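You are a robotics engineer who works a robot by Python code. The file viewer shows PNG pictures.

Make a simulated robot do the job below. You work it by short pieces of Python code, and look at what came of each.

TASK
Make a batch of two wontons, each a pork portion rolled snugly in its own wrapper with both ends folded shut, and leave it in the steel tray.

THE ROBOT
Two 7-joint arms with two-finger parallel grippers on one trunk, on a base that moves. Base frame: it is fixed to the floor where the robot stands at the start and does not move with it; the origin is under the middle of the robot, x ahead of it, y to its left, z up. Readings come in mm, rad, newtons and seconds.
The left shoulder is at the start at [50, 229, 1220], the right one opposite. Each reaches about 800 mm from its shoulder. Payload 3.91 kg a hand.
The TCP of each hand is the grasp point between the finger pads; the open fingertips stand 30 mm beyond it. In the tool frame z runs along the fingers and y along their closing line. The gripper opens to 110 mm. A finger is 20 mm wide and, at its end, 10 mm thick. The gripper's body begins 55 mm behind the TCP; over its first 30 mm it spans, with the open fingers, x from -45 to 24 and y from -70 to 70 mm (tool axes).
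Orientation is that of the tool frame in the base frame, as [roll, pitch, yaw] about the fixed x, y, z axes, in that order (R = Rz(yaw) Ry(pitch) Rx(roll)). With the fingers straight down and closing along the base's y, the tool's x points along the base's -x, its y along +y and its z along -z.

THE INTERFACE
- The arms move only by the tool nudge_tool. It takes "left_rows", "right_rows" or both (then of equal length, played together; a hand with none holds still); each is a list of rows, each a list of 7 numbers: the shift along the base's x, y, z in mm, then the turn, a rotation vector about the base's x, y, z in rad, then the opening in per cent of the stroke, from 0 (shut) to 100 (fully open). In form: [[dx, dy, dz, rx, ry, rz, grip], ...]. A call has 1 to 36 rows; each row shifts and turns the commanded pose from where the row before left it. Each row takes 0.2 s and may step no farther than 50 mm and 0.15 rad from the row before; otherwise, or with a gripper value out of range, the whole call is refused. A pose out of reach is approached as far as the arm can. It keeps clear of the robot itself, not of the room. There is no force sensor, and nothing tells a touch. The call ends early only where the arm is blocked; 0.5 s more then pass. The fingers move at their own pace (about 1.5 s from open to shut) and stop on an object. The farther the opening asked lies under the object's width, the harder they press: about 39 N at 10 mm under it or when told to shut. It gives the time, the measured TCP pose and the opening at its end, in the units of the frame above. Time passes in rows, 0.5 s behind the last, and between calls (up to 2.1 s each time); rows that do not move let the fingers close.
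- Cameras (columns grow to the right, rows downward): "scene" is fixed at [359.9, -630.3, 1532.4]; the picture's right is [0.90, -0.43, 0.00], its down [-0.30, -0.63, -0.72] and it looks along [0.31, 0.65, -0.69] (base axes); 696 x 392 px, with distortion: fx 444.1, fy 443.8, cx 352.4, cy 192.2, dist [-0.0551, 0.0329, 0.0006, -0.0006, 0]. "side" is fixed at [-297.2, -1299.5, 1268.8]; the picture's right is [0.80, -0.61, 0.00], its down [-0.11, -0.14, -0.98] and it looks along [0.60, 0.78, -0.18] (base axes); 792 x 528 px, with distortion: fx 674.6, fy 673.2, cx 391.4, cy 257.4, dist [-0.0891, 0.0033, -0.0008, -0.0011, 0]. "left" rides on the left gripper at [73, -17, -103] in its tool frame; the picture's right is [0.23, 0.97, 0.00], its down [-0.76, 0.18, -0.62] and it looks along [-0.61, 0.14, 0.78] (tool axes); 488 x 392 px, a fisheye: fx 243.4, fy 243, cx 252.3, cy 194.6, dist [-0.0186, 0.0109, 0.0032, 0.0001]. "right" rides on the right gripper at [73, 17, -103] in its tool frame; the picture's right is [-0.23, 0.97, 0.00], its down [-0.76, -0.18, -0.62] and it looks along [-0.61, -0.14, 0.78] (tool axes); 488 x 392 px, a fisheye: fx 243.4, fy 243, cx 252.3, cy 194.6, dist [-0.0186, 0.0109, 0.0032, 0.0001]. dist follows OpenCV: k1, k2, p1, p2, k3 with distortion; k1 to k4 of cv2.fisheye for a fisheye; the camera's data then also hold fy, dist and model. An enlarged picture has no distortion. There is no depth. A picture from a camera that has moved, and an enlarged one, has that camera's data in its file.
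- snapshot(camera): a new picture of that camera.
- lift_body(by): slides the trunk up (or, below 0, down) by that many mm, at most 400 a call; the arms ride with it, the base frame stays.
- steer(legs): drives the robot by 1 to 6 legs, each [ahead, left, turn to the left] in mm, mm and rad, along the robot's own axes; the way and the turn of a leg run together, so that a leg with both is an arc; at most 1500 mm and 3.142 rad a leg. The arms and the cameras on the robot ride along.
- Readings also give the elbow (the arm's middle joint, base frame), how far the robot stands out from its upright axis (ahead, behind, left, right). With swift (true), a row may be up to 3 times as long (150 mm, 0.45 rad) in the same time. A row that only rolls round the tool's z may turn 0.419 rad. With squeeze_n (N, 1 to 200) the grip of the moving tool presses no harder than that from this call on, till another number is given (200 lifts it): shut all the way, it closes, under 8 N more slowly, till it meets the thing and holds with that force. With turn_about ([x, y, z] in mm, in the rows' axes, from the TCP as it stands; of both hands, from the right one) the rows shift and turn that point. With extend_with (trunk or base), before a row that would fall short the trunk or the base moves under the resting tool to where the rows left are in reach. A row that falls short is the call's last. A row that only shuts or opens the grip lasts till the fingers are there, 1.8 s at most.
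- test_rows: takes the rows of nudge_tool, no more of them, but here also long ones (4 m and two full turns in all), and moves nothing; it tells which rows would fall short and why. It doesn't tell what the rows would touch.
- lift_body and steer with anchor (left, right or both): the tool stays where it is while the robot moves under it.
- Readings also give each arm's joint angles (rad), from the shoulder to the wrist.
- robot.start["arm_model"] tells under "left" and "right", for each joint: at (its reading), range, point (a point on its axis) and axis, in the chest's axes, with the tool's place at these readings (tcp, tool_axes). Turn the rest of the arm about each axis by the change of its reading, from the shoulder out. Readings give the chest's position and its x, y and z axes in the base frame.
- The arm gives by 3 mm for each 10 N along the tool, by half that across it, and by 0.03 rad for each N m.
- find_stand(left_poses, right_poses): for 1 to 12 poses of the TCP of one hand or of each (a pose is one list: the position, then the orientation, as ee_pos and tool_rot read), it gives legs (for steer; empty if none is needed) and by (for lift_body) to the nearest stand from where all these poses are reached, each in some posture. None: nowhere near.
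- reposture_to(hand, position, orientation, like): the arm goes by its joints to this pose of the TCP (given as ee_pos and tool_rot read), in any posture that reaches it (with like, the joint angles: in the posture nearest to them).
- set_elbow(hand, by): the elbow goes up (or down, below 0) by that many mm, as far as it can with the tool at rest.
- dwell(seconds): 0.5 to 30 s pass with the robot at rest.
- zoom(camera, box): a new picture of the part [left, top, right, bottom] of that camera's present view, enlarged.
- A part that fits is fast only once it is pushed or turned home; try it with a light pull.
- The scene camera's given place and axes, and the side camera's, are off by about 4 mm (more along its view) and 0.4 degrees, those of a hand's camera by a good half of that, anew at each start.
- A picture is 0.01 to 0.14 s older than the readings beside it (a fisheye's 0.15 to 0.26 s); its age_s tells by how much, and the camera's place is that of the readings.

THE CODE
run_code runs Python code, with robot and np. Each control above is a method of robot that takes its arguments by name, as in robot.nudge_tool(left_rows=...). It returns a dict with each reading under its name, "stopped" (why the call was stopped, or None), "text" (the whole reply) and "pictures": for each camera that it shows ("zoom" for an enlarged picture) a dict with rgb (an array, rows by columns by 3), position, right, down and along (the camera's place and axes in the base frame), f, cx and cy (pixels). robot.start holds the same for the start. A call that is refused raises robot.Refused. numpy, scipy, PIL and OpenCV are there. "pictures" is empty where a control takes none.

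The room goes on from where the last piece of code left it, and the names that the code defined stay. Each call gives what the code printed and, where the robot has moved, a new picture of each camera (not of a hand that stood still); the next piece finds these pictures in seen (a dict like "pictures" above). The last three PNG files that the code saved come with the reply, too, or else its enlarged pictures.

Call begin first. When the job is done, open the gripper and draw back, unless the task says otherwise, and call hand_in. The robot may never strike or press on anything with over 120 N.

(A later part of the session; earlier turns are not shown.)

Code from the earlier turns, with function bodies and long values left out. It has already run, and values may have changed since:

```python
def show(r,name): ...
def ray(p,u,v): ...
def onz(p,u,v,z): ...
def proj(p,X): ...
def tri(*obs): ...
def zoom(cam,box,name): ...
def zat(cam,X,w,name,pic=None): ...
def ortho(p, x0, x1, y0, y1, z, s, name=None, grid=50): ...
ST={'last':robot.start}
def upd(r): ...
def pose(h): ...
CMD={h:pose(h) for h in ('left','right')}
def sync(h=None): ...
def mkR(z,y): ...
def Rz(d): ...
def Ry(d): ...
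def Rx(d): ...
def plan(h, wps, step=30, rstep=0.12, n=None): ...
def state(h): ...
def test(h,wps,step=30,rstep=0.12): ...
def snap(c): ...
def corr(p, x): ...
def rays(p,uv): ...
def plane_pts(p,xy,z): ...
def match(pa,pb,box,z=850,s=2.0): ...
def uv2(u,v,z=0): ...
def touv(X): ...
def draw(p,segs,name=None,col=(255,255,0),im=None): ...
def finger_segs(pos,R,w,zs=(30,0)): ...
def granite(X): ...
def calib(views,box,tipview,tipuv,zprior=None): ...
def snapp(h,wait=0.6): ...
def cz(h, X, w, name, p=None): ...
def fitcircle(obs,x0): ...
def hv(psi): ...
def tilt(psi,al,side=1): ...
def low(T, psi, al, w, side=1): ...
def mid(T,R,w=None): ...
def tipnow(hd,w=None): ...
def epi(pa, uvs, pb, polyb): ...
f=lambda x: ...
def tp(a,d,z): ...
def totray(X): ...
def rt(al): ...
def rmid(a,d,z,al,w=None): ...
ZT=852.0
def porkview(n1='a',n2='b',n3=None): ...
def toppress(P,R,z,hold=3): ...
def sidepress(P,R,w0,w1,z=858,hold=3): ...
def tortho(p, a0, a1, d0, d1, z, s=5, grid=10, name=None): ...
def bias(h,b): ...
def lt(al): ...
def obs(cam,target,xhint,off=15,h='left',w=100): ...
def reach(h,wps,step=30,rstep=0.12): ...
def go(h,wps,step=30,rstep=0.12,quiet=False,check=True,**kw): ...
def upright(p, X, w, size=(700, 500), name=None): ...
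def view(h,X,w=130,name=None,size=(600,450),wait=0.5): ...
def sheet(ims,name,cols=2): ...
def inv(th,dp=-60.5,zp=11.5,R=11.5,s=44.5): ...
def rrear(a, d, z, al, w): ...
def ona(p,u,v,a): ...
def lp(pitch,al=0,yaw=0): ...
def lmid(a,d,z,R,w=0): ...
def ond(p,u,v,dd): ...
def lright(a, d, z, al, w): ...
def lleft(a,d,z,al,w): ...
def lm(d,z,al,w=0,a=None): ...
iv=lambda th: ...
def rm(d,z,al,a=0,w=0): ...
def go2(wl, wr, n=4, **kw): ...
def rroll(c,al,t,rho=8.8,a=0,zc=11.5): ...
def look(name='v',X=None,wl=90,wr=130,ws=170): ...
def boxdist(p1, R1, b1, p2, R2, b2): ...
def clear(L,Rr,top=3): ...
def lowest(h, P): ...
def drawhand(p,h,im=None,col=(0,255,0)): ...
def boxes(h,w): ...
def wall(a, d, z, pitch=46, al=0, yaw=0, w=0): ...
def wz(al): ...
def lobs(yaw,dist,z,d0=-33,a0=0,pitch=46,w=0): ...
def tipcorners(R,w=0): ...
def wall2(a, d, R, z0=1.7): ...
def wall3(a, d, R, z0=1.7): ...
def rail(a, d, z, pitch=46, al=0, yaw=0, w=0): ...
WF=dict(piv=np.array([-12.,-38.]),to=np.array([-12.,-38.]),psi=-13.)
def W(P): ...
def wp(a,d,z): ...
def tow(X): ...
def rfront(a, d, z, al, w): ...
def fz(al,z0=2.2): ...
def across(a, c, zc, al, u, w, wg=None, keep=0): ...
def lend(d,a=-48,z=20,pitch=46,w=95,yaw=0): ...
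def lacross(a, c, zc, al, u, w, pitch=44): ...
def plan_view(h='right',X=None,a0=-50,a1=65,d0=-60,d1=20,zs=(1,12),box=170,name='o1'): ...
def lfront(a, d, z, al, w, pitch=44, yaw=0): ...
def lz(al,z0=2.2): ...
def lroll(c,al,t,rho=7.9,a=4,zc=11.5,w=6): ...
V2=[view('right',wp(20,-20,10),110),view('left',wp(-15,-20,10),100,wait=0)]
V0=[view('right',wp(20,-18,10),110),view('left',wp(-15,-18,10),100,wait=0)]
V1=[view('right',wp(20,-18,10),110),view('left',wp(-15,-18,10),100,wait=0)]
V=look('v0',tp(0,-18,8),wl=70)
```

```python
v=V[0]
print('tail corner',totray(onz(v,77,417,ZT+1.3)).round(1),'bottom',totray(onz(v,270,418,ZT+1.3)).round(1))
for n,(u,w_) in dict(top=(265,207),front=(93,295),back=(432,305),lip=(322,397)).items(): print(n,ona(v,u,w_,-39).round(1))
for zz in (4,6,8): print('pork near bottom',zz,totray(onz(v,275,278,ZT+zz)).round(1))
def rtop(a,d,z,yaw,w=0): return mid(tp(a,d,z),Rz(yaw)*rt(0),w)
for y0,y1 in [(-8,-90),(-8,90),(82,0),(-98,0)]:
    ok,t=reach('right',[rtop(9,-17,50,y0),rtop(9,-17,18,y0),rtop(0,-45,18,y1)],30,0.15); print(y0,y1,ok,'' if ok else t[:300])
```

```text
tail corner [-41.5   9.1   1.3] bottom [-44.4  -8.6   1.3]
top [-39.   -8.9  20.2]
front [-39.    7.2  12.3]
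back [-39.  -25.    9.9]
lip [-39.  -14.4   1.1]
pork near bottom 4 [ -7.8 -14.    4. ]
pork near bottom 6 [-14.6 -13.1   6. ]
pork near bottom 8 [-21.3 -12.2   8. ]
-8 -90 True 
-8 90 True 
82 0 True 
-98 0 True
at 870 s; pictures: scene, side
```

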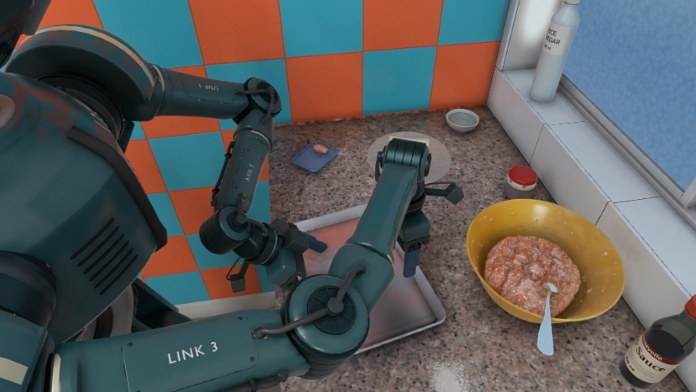

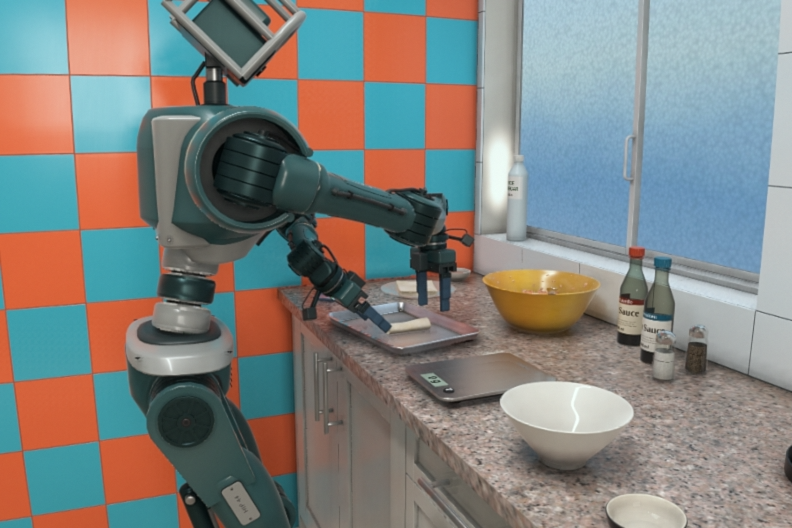

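```python
WF.update(piv=np.array([0.,0.]),to=np.array([8.,-16.3]),psi=-8.)   # wonton frame: origin at its centre
Lo=lmid(-66,10,27,lp(46,0,-7),95)
P=W(rtop(-42,0,5,0,14)); print(clear(Lo,P),clear(Lo,W(rtop(-42,0,30,0,14))))
go('left',[Lo],step=5,quiet=True)
go('right',[W(rtop(-10,0,45,0,14)),W(rtop(-42,0,27,0,14))],step=15,quiet=True)
ims=[view('left',wp(-45,0,8),70)]
go('right',[W(rtop(-42,0,12,0,14))],step=2,quiet=True); ims.append(view('left',wp(-45,0,8),70))
go('right',[W(rtop(-42,0,7,0,14))],step=1); ims.append(view('left',wp(-45,0,8),70)); ims.append(view('side',wp(-15,0,8),140,wait=0))
sheet(ims,'v1')
```

```text
[(16.7, 'tipB', 'fA'), (18.5, 'box', 'box'), (19.3, 'tipB', 'tipA')] [(18.3, 'tipB', 'tipA'), (18.5, 'box', 'box'), (23.2, 'tipB', 'fA')]
right pos [ 545.1 -198.3  887.6] err [ 1.408 -2.513 -1.4  ] rerr [ 0.004 -0.004 -0.002] w 13.8 q [ 1.08 -0.04 -1.46  1.41 -2.08  1.61  1.35] elb [398.1, -463.2, 1073.4]
at 878 s; pictures: scene, right, left, side, v1.png
```

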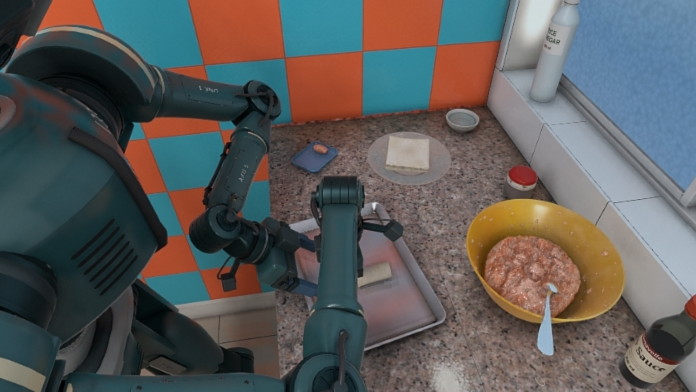

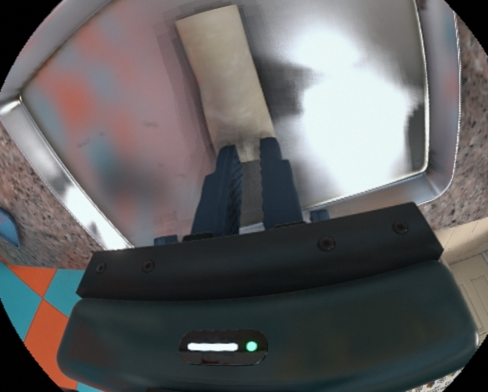

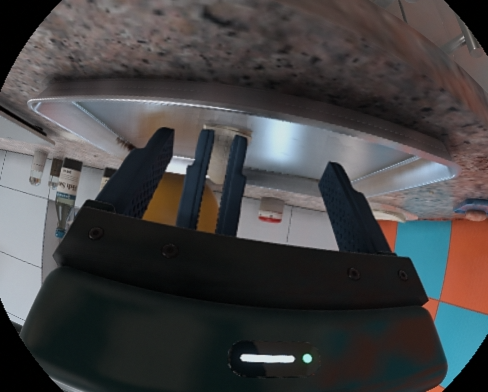

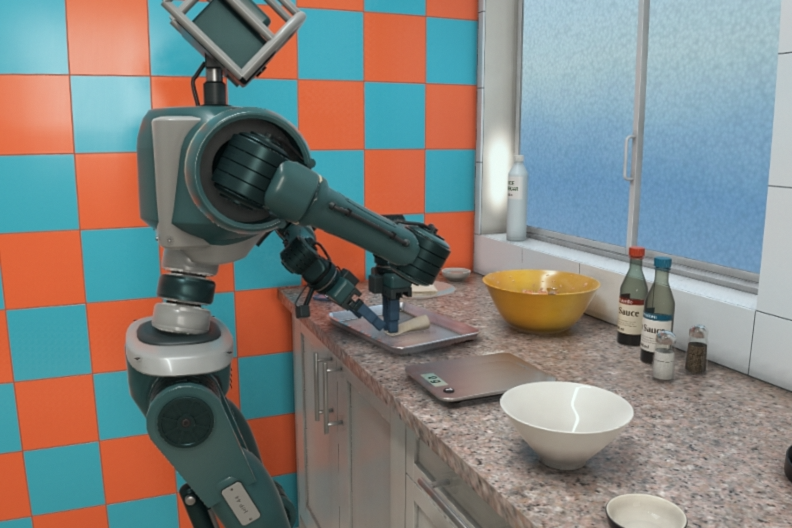

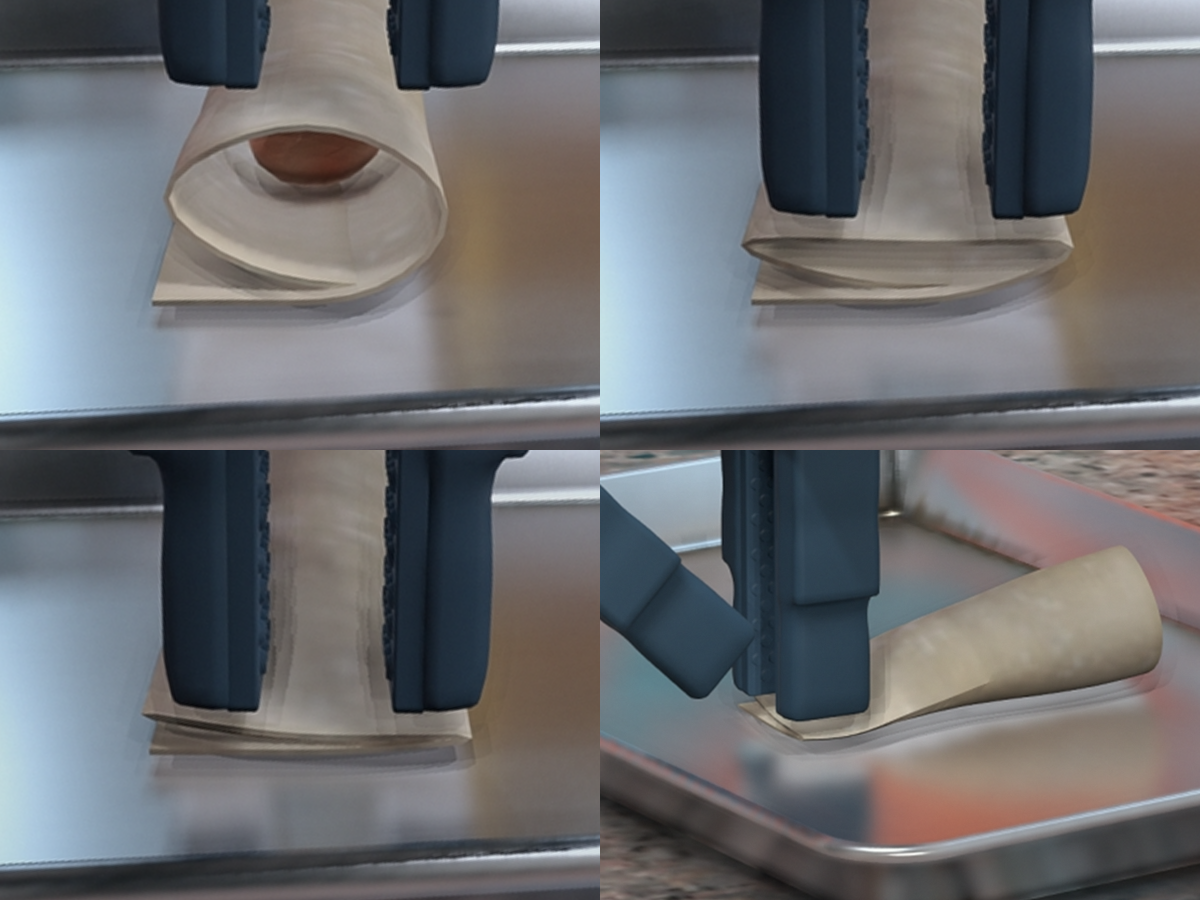

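```python
bias('right',[0.7,-1.4,-0.9])
go('right',[W(rtop(-42,0,1.5,0,14))],step=1); upd(robot.dwell(seconds=2)); ims=[view('left',wp(-45,0,8),70)]
print([tow(t).round(1) for t in tipnow('right')])
go('right',[W(rtop(-42,0,10,0,14))],step=1,quiet=True); ims.append(view('left',wp(-45,0,8),70))
go('right',[W(rtop(-42,0,30,0,14))],step=2,quiet=True); ims.append(view('left',wp(-45,0,8),70)); ims.append(view('side',wp(-5,0,8),140,wait=0))
sheet(ims,'v1')
```

```text
right pos [ 543.  -197.3  884. ] err [-0.692 -1.513  0.5  ] rerr [ 0.004 -0.004 -0.002] w 13.8 q [ 1.07 -0.04 -1.47  1.41 -2.08  1.6   1.35] elb [397.2, -459.4, 1073.9]
[array([-42.3,   5.5,   2. ]), array([-42.3,  -8.3,   2. ])]
at 887 s; pictures: scene, right, side, v1.png
```

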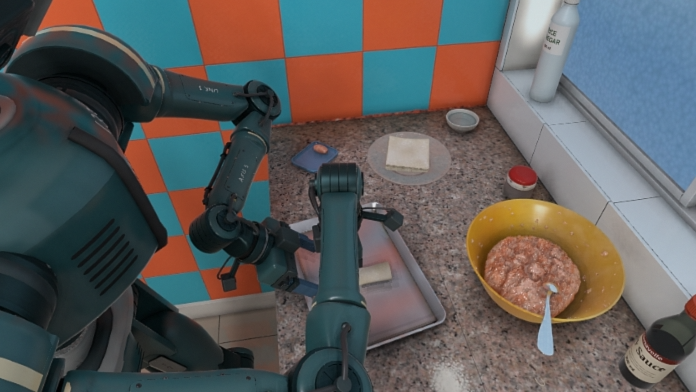

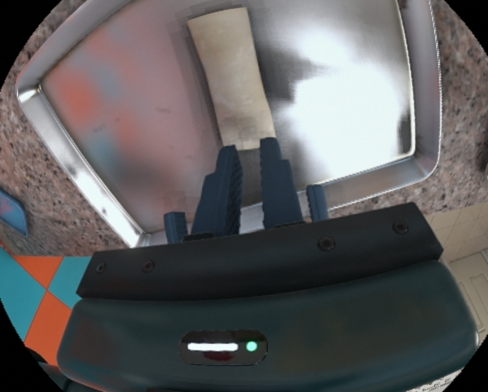

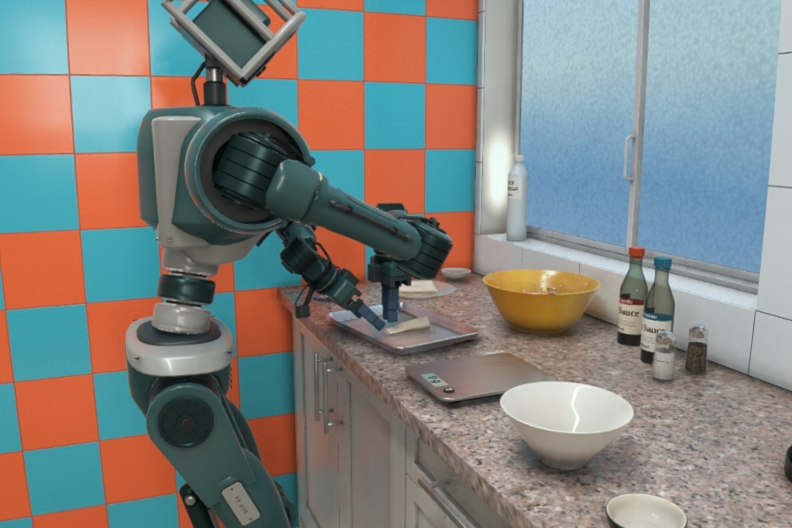

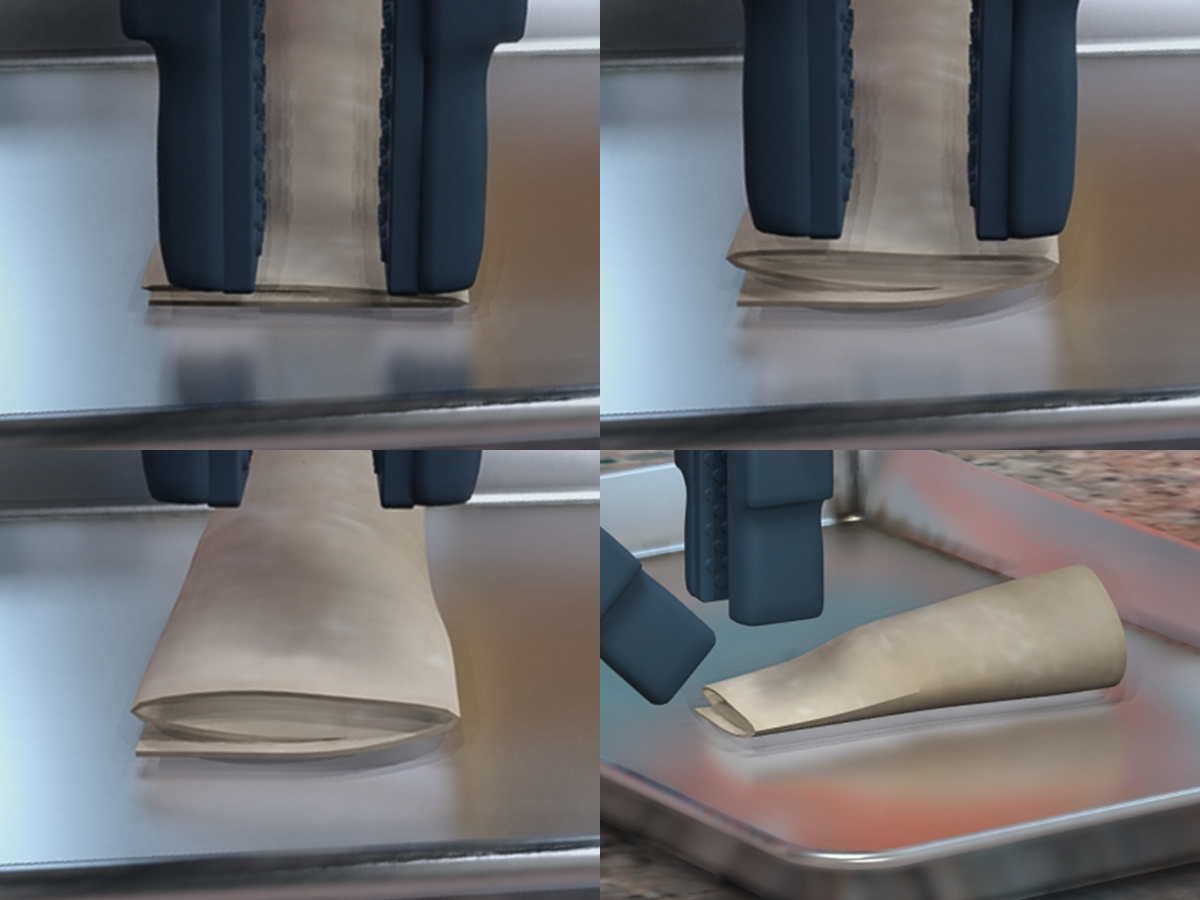

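```python
go('right',[W(rtop(-35,0,40,0,14)),W(rtop(42,-1,40,0,14))],step=15,quiet=True)
ims=[view('right',wp(35,0,8),90)]
go('right',[W(rtop(42,-1,26,0,14))],step=4,quiet=True)
go('right',[W(rtop(42,-1,10,0,14))],step=1.5,quiet=True); ims.append(view('right',wp(35,0,8),90))
go('right',[W(rtop(42,-1,0.5,0,14))],step=1.2); upd(robot.dwell(seconds=1.5)); ims.append(view('right',wp(35,0,8),90))
go('right',[W(rtop(42,-1,12,0,14))],step=2,quiet=True)
go('right',[W(rtop(50,-1,45,0,60))],step=8,quiet=True); ims.append(view('right',wp(15,0,8),130)); ims.append(view('left',wp(-25,0,8),70,wait=0)); ims.append(view('side',wp(0,0,8),140,wait=0))
sheet(ims,'v1')
```

```text
right pos [ 626.5 -215.6  884. ] err [ 1.016 -0.656  1.5  ] rerr [ 0.004 -0.004 -0.002] w 13.7 q [ 1.15 -0.16 -1.43  0.99 -2.03  1.51  1.07] elb [415.7, -428.8, 1099.2]
at 901 s; pictures: scene, right, side, v1.png
```

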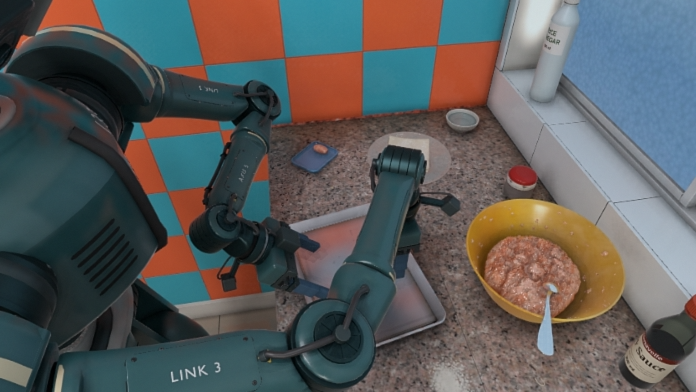

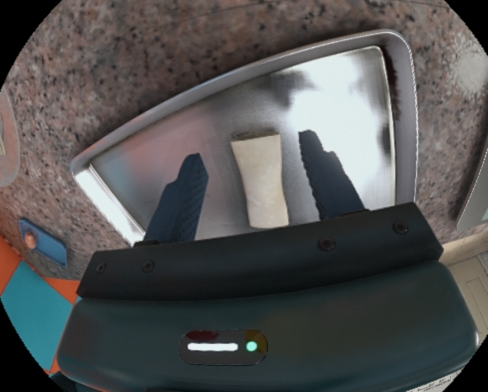

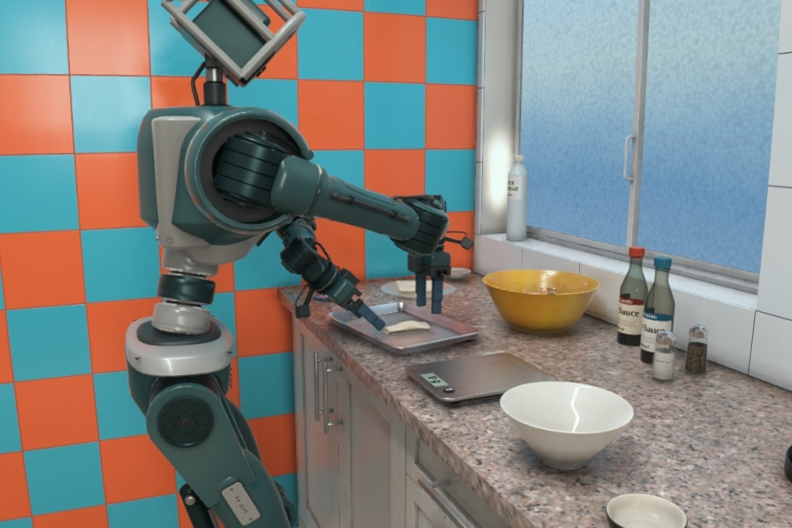

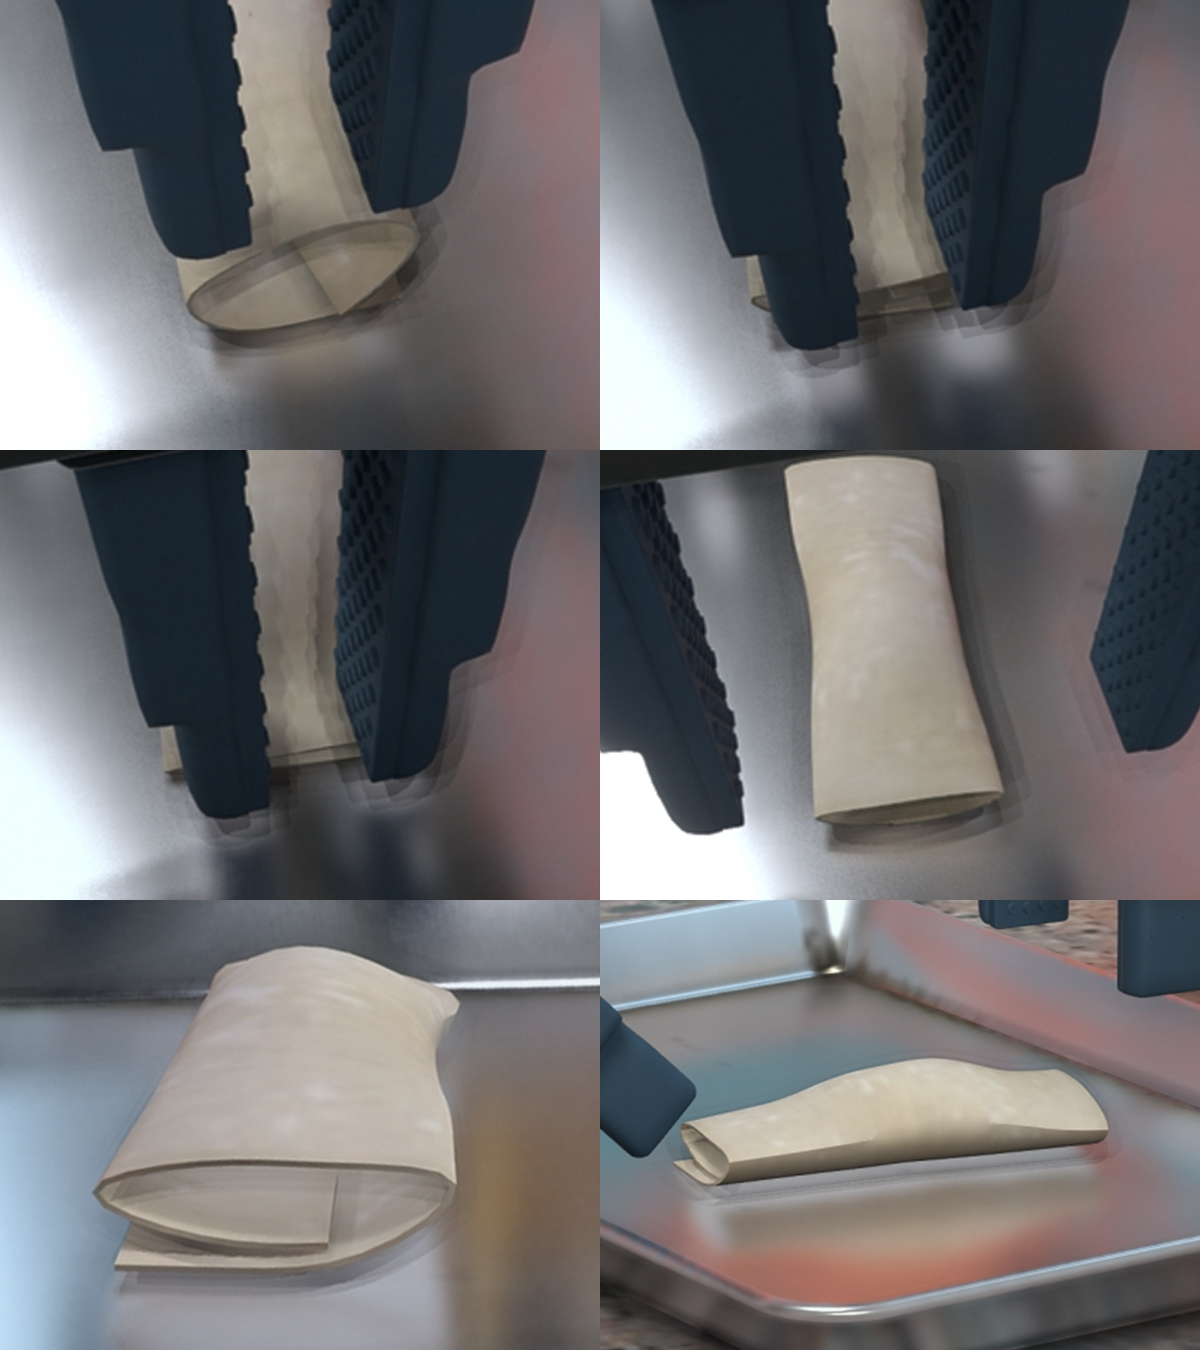

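```python
z=plan_view(a0=-55,a1=70,d0=-50,d1=20,zs=(4,10))
go('left',[lmid(-66,30,70,lp(46,0,-7),60),lmid(-20,110,80,lt(30),30)],step=20)
```

```text
cam [126. -55. 175.]
Traceback (most recent call last):
  File "code149", line 3, in <module>
    go('left',[lmid(-66,30,70,lp(46,0,-7),60),lmid(-20,110,80,lt(30),30)],step=20)
    ~~^^^^^^^^^^^^^^^^^^^^^^^^^^^^^^^^^^^^^^^^^^^^^^^^^^^^^^^^^^^^^^^^^^^^^^^^^^^^
  File "code64", line 12, in go
    if not ok: raise RuntimeError(t)
               ^^^^^^^^^^^^^^^^^^^^^
RuntimeError: left hand would fall short: row 4, 5, 6, 7 (row 4: joint 4 at its end (1 is at the shoulder); short by 12.0 mm and 0.087 rad; another posture of the arm reaches the last pose; with extend_with the robot looks for a place from which the rows are in reach)
at 902 s; pictures: scene, side, o1.png
```

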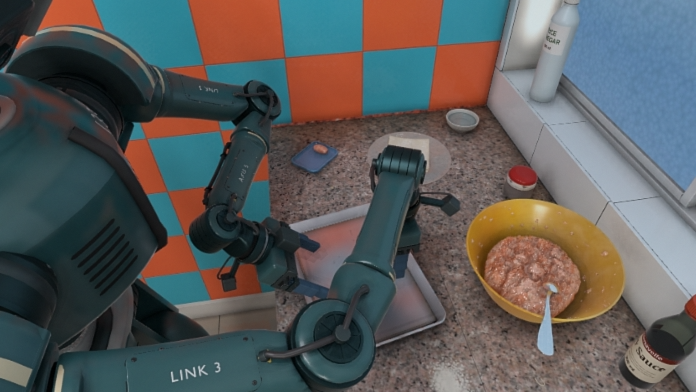

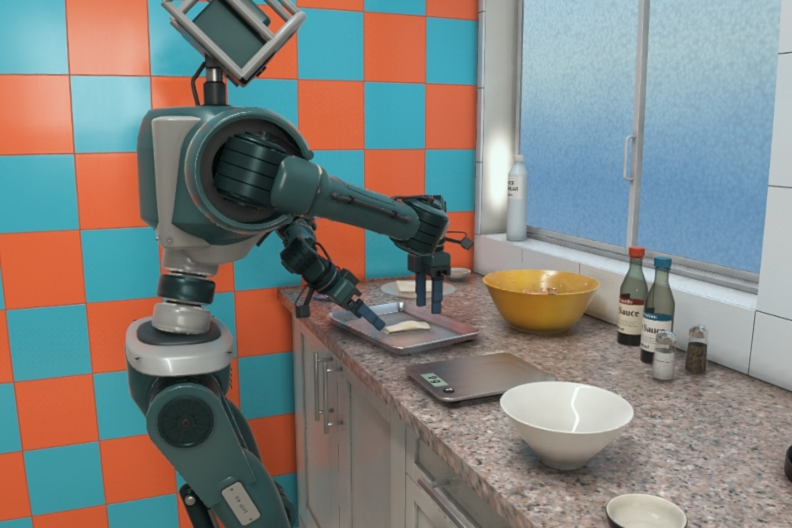

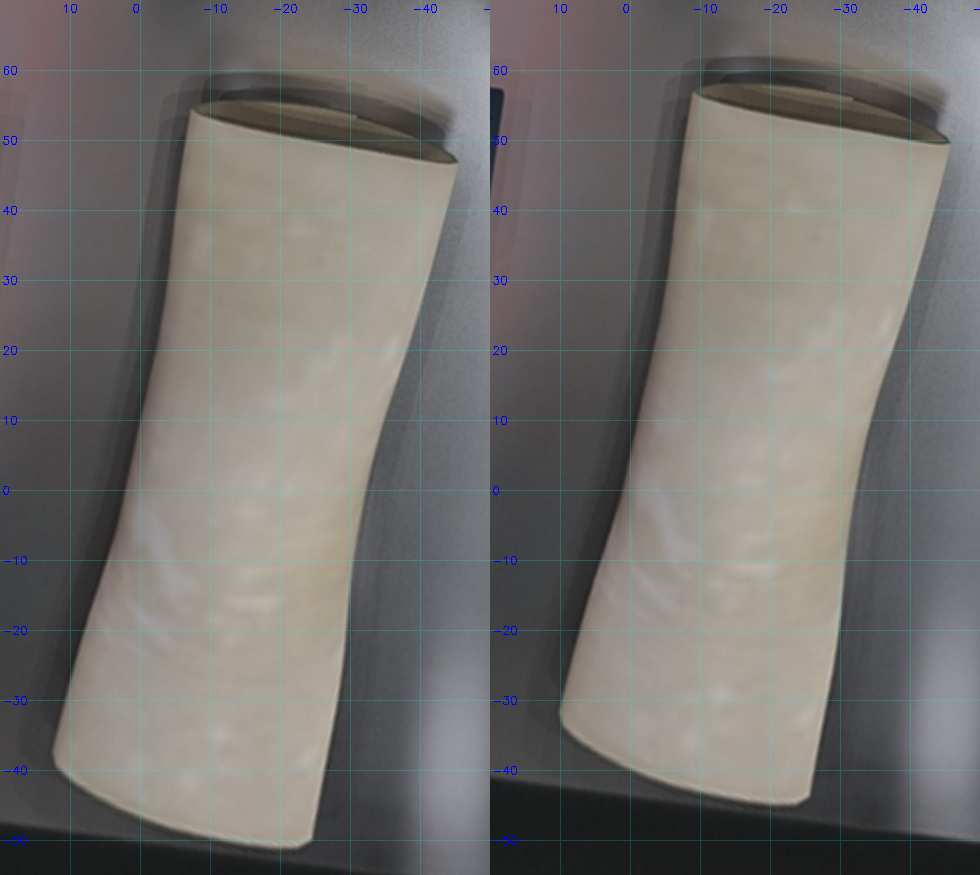

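```python
WF.update(piv=np.array([0.,0.]),to=np.array([6.3,-17.3]),psi=-11.3)
go('right',[W(rtop(50,-20,70,0,60))],step=15,quiet=True)
go('left',[lmid(-55,30,60,lp(44,0,-7),60),lmid(-10,90,70,lp(25,15,0),40),lmid(10,130,70,lt(25),30)],step=20)
print(ST['last']['text'].split('stands out')[1][:40])
go('right',[W(rtop(0,0,45,0,48))],step=15,quiet=True)
go('right',[W(rtop(0,0,3,0,48))],step=6,quiet=True)
for w in (38,34,30.5): go('right',[W(rtop(0,0,3,0,w))],quiet=True)
ims=[view('right',wp(10,0,8),130),view('side',wp(0,0,8),140,wait=0)]
go('right',[rtop(0,-45,3.3,90,30.5)],step=3,rstep=0.08)
ims+=[view('right',tp(0,-45,8),130),view('side',tp(0,-45,8),140,wait=0)]
sheet(ims,'v1')
```

```text
left pos [600.5 -46.8 950.7] err [ 1.336 -0.254  1.511] rerr [0.002 0.007 0.002] w 29.9 q [ 1.16  1.27 -1.43  1.99  1.66 -1.06  0.83] elb [432.4, 278.1, 1178.9]
: [577.0, 295.0, 584.0, 295.0]
chest pos
right pos [ 575.2 -234.9  882.7] err [ 0.731 -2.039 -2.6  ] rerr [ 0.009 -0.001  0.001] w 30.1 q [ 1.24  0.02 -1.62  1.34 -1.88  1.44 -0.42] elb [415.5, -485.7, 1121.2]
at 916 s; pictures: scene, right, left, side, v1.png
```

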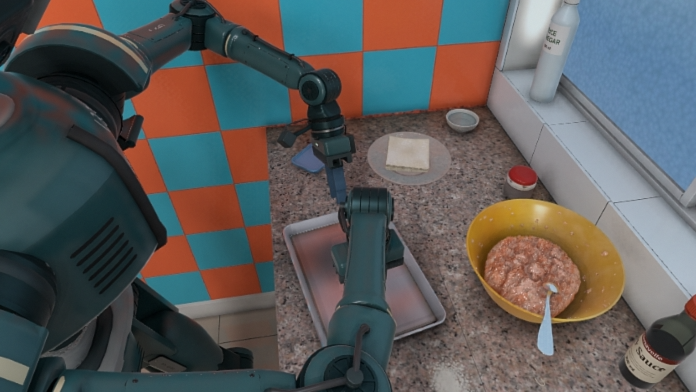

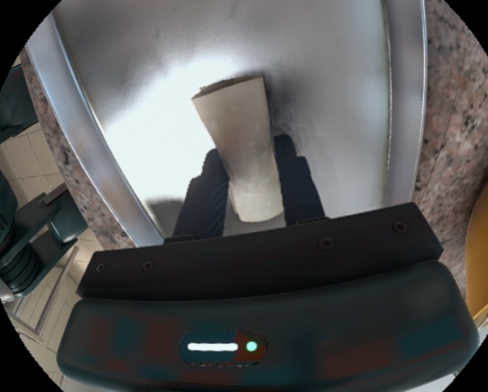

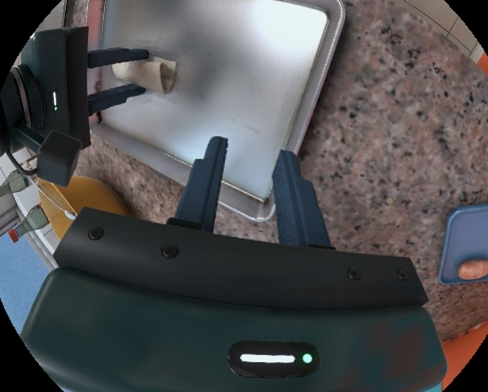

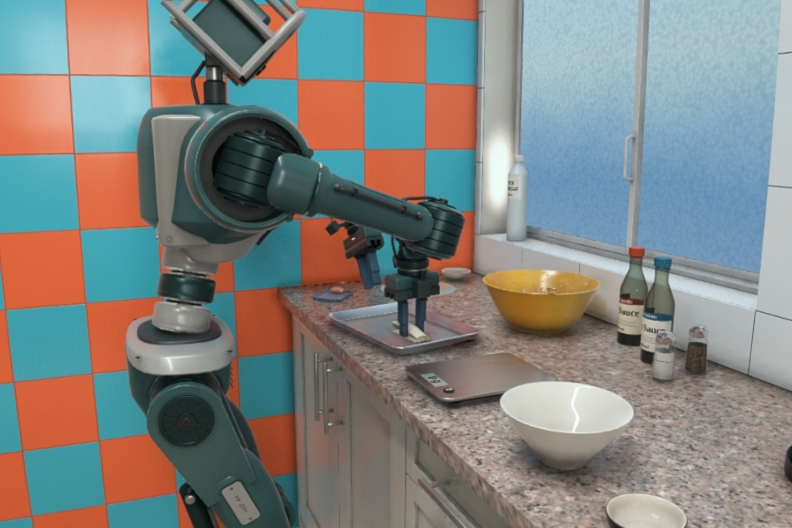

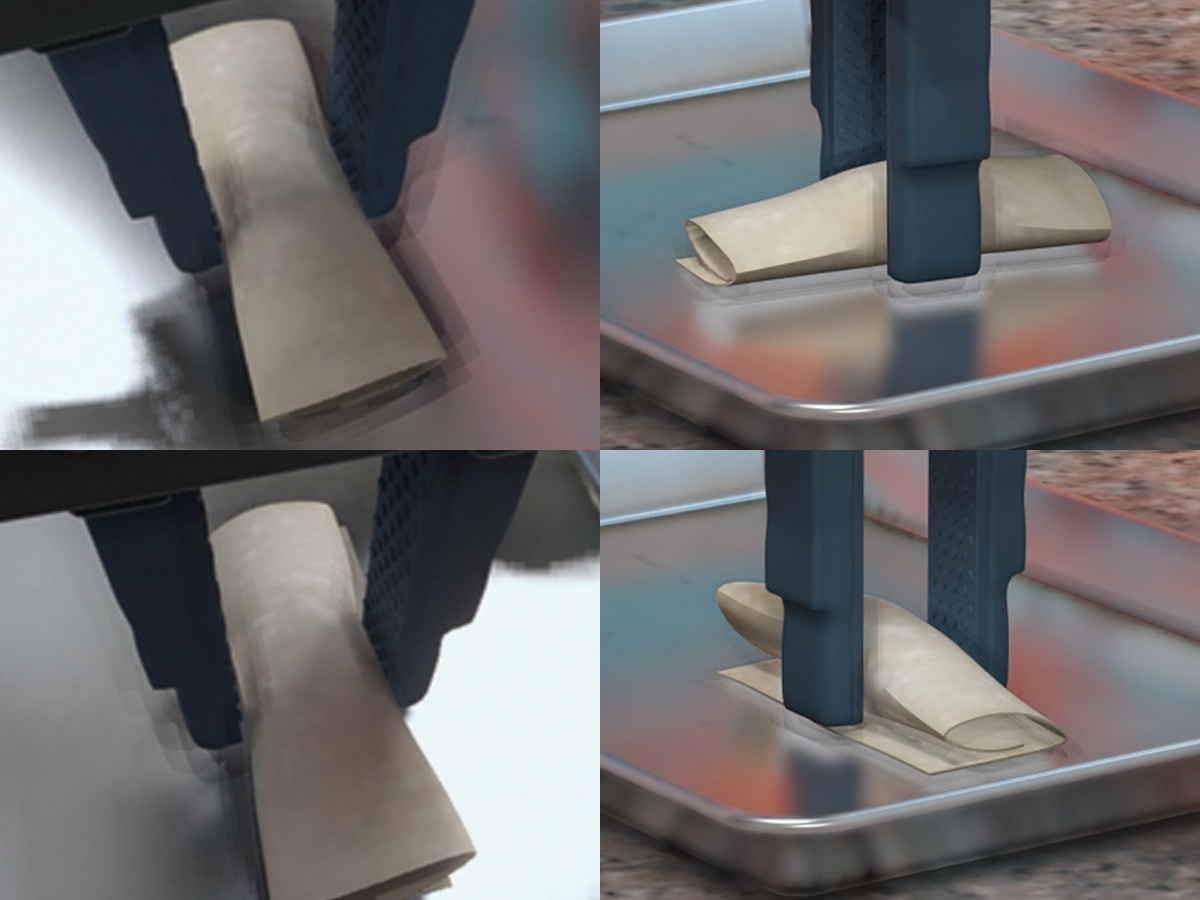

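```python
E=[]
def err(h): return pose(h)[0]-CMD[h][0]
go('right',[rtop(0,-45,6,90,30.5)],step=1.5,quiet=True); E.append(err('right'))
go('right',[rtop(0,-45,6,90,48)],quiet=True); E.append(err('right'))
go('right',[rtop(0,-45,45,90,48)],step=8,quiet=True); E.append(err('right'))
go('right',[rtop(20,-60,55,45,60)],step=15,quiet=True); E.append(err('right'))
go('right',[rtop(30,-50,45,0,100)],step=15,quiet=True); E.append(err('right'))
print(np.round(E,1),np.mean(E,0))
go('left',[lmid(0,55,45,lt(40),60)],step=15,quiet=True)
V=look('v0',tp(0,-45,8),wl=120,wr=140,ws=120)
z=plan_view(a0=-35,a1=35,d0=-105,d1=15,zs=(4,10))
```

```text
[[-0.7 -0.9 -0.8]
 [-0.7 -0.9 -0.7]
 [-1.2 -0.1 -1.3]
 [ 0.4 -2.4 -0.9]
 [-0.6 -1.2 -1.3]] [-0.545 -1.126 -1.   ]
cam [ 99. -71. 176.]
at 925 s; pictures: scene, right, left, side, v0.png, o1.png
```

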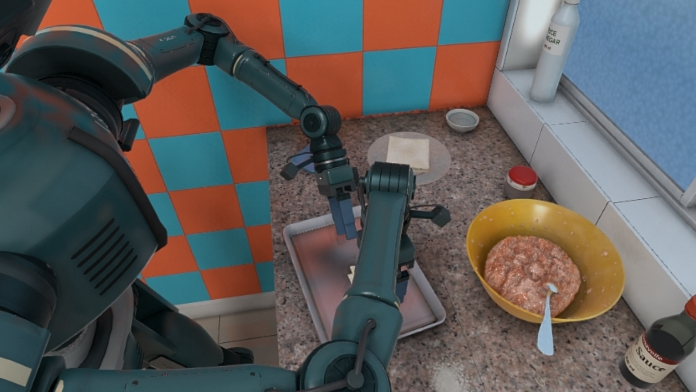

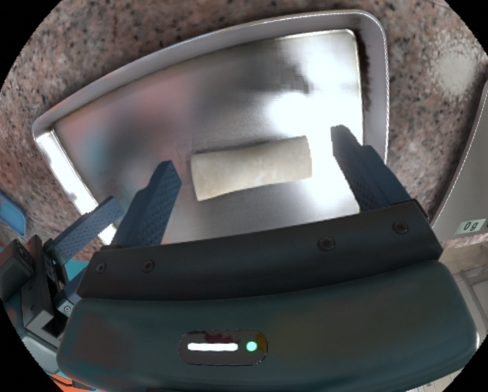

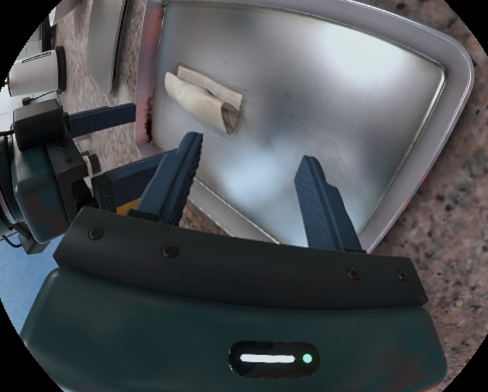

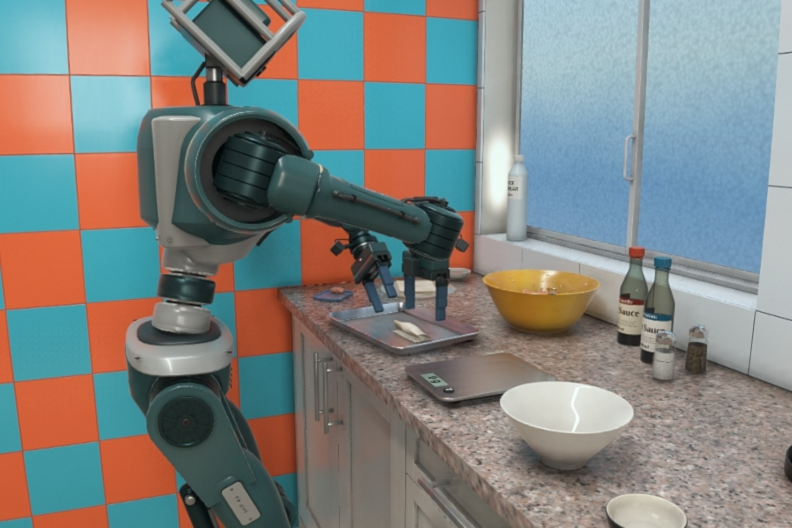

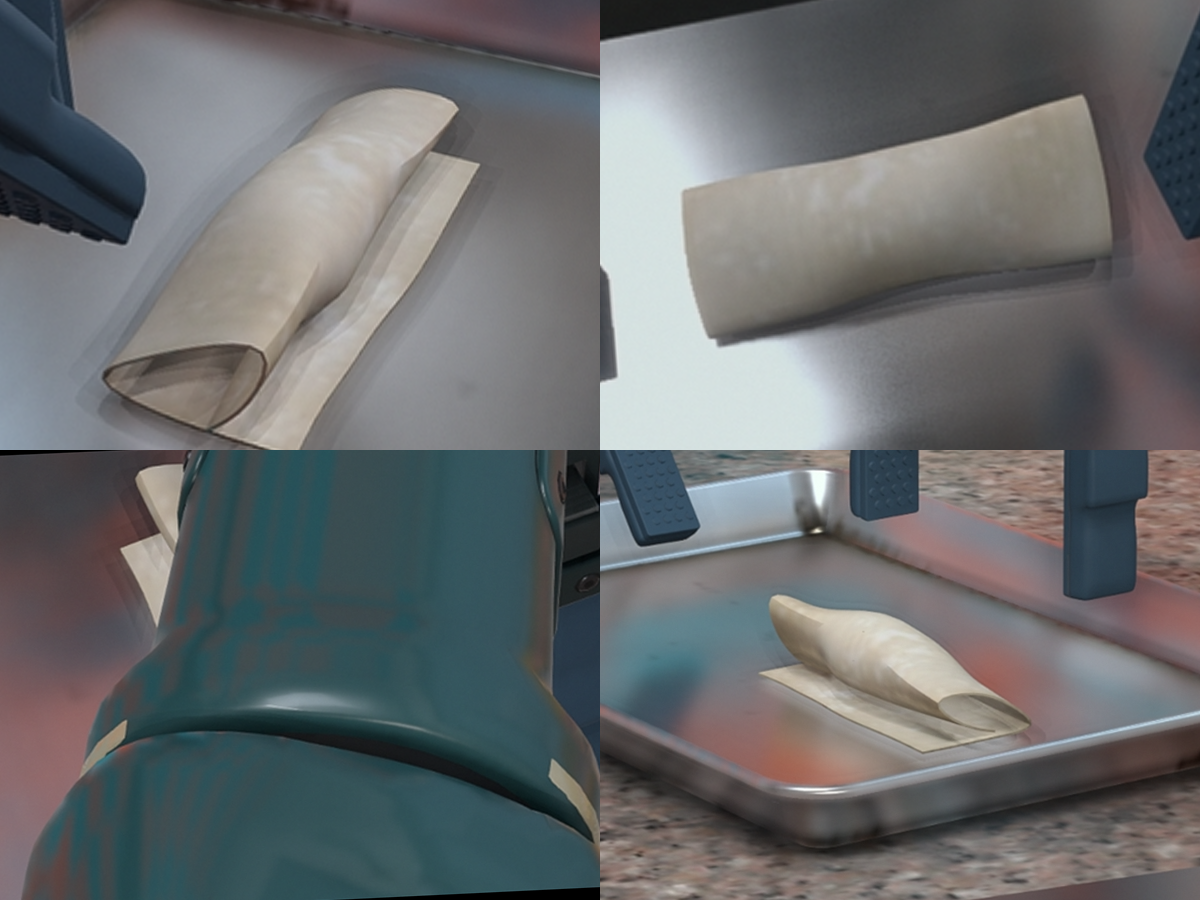

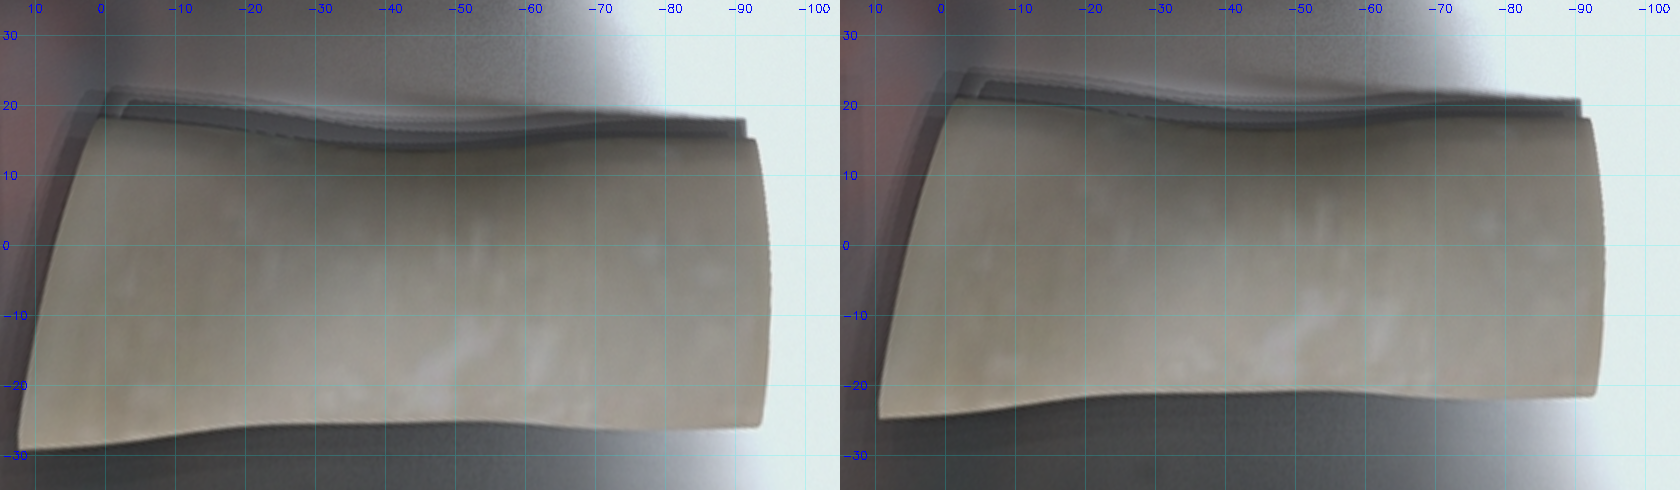

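```python
bias('right',[-0.5,-1.1,-1.0])
go('left',[lmid(-10,95,55,lt(42),40)],step=15,quiet=True)
go('right',[rtop(0,-30,50,45,40),rtop(-0.5,-6,40,90,16)],step=15,quiet=True)
go('right',[rtop(-0.5,-6,24,90,16)],step=4,quiet=True)
go('right',[rtop(-0.5,-6,0.8,90,16)],step=1.5); 
ims=[view('right',tp(0,-10,4),100),view('side',tp(0,-45,8),120,wait=0)]
go('right',[rtop(-0.5,-6,12,90,16),rtop(-0.5,-15,36,90,16),rtop(-0.5,-82,36,90,16)],step=8,quiet=True)
ims+=[view('left',tp(0,-30,4),110),view('side',tp(0,-45,8),120,wait=0)]
go('right',[rtop(-0.5,-82,16,90,16)],step=5,quiet=True)
go('right',[rtop(-0.5,-82,0.8,90,16)],step=1.5); 
ims+=[view('left',tp(0,-30,4),110),view('side',tp(0,-45,8),120,wait=0)]
sheet(ims,'v1')
```

```text
right pos [ 576.5 -194.1  885.1] err [-0.531 -0.158  2.3  ] rerr [ 0.007 -0.001 -0.007] w 15.6 q [ 1.23 -0.1  -1.62  1.23 -1.88  1.44 -0.4 ] elb [420.4, -448.6, 1119.1]
right pos [ 569.4 -270.2  884.7] err [-1.668 -0.492  1.9  ] rerr [ 0.007  0.    -0.004] w 15.7 q [ 1.25  0.13 -1.62  1.42 -1.88  1.43 -0.44] elb [405.3, -518.9, 1124.4]
at 942 s; pictures: scene, right, left, side, v1.png
```

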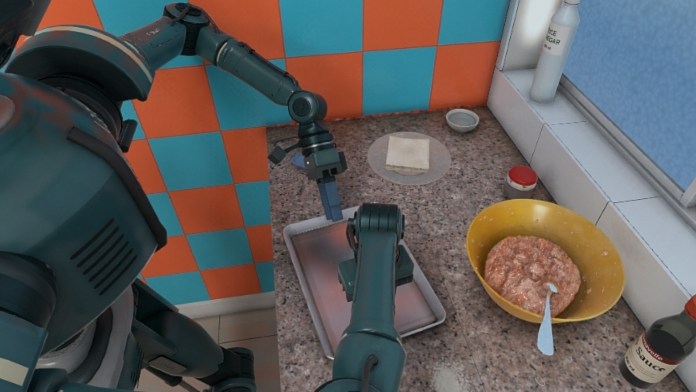

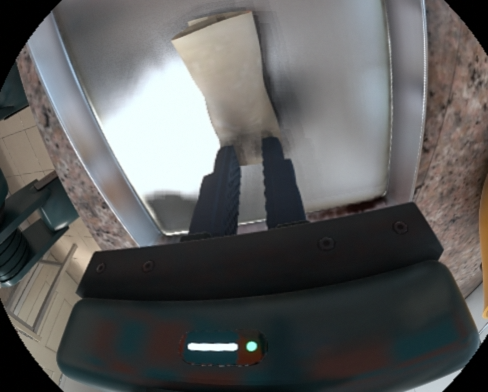

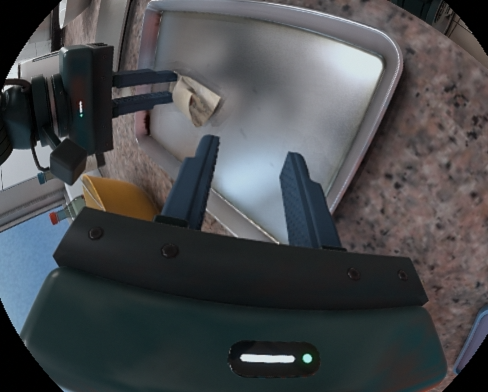

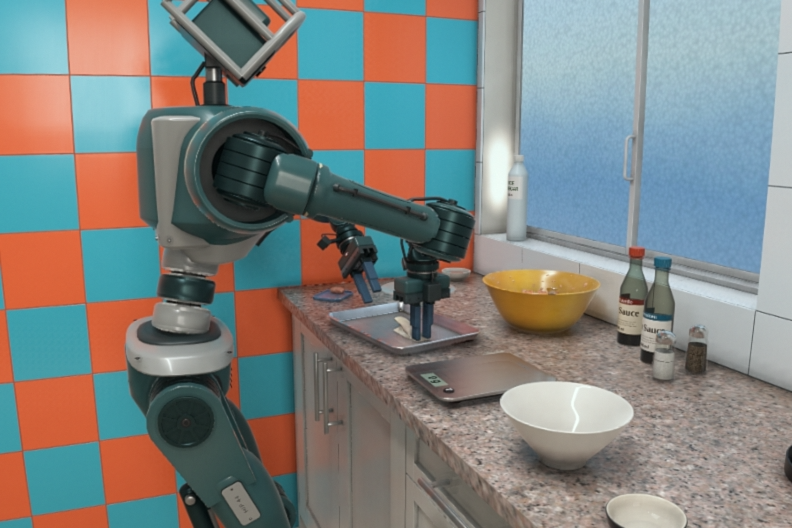

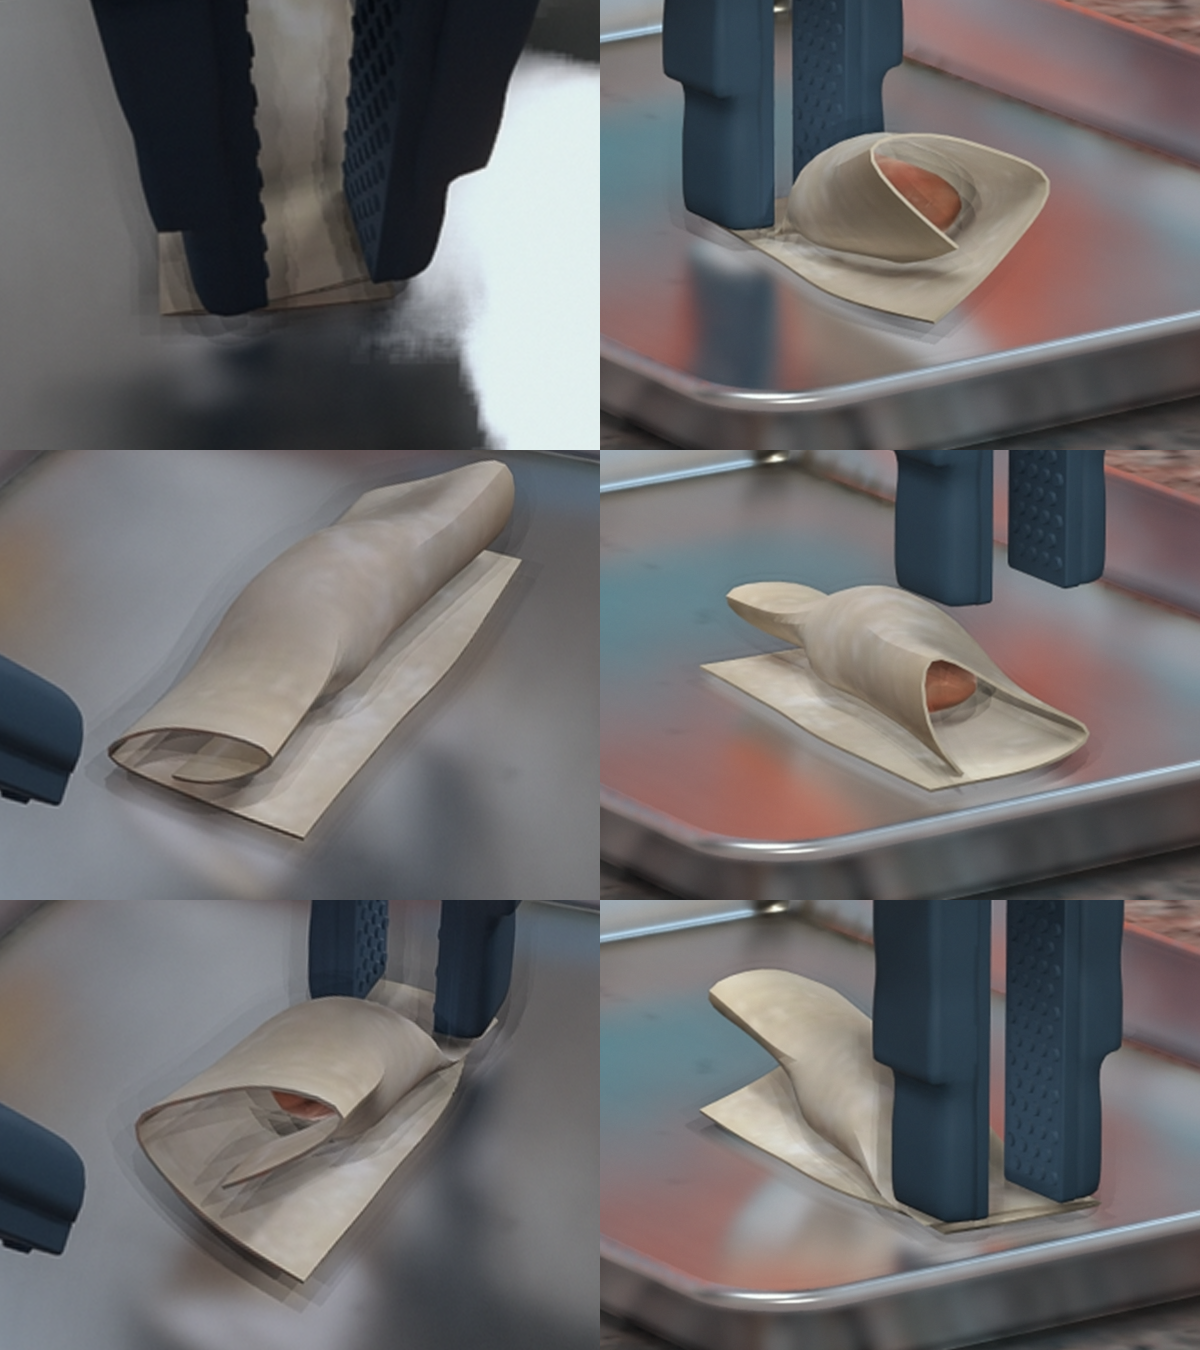

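```python
ims=[view('side',tp(0,-85,4),70,wait=0)]
go('right',[rtop(-0.5,-82,10,90,16)],step=1.5,quiet=True)
ims+=[view('side',tp(0,-85,4),70)]
go('right',[rtop(-0.5,-82,40,90,16)],step=5,quiet=True)
ims+=[view('side',tp(0,-55,8),110),view('left',tp(0,-30,4),110,wait=0)]
sheet(ims,'v1')
```

```text
at 947 s; pictures: scene, right, side, v1.png
```

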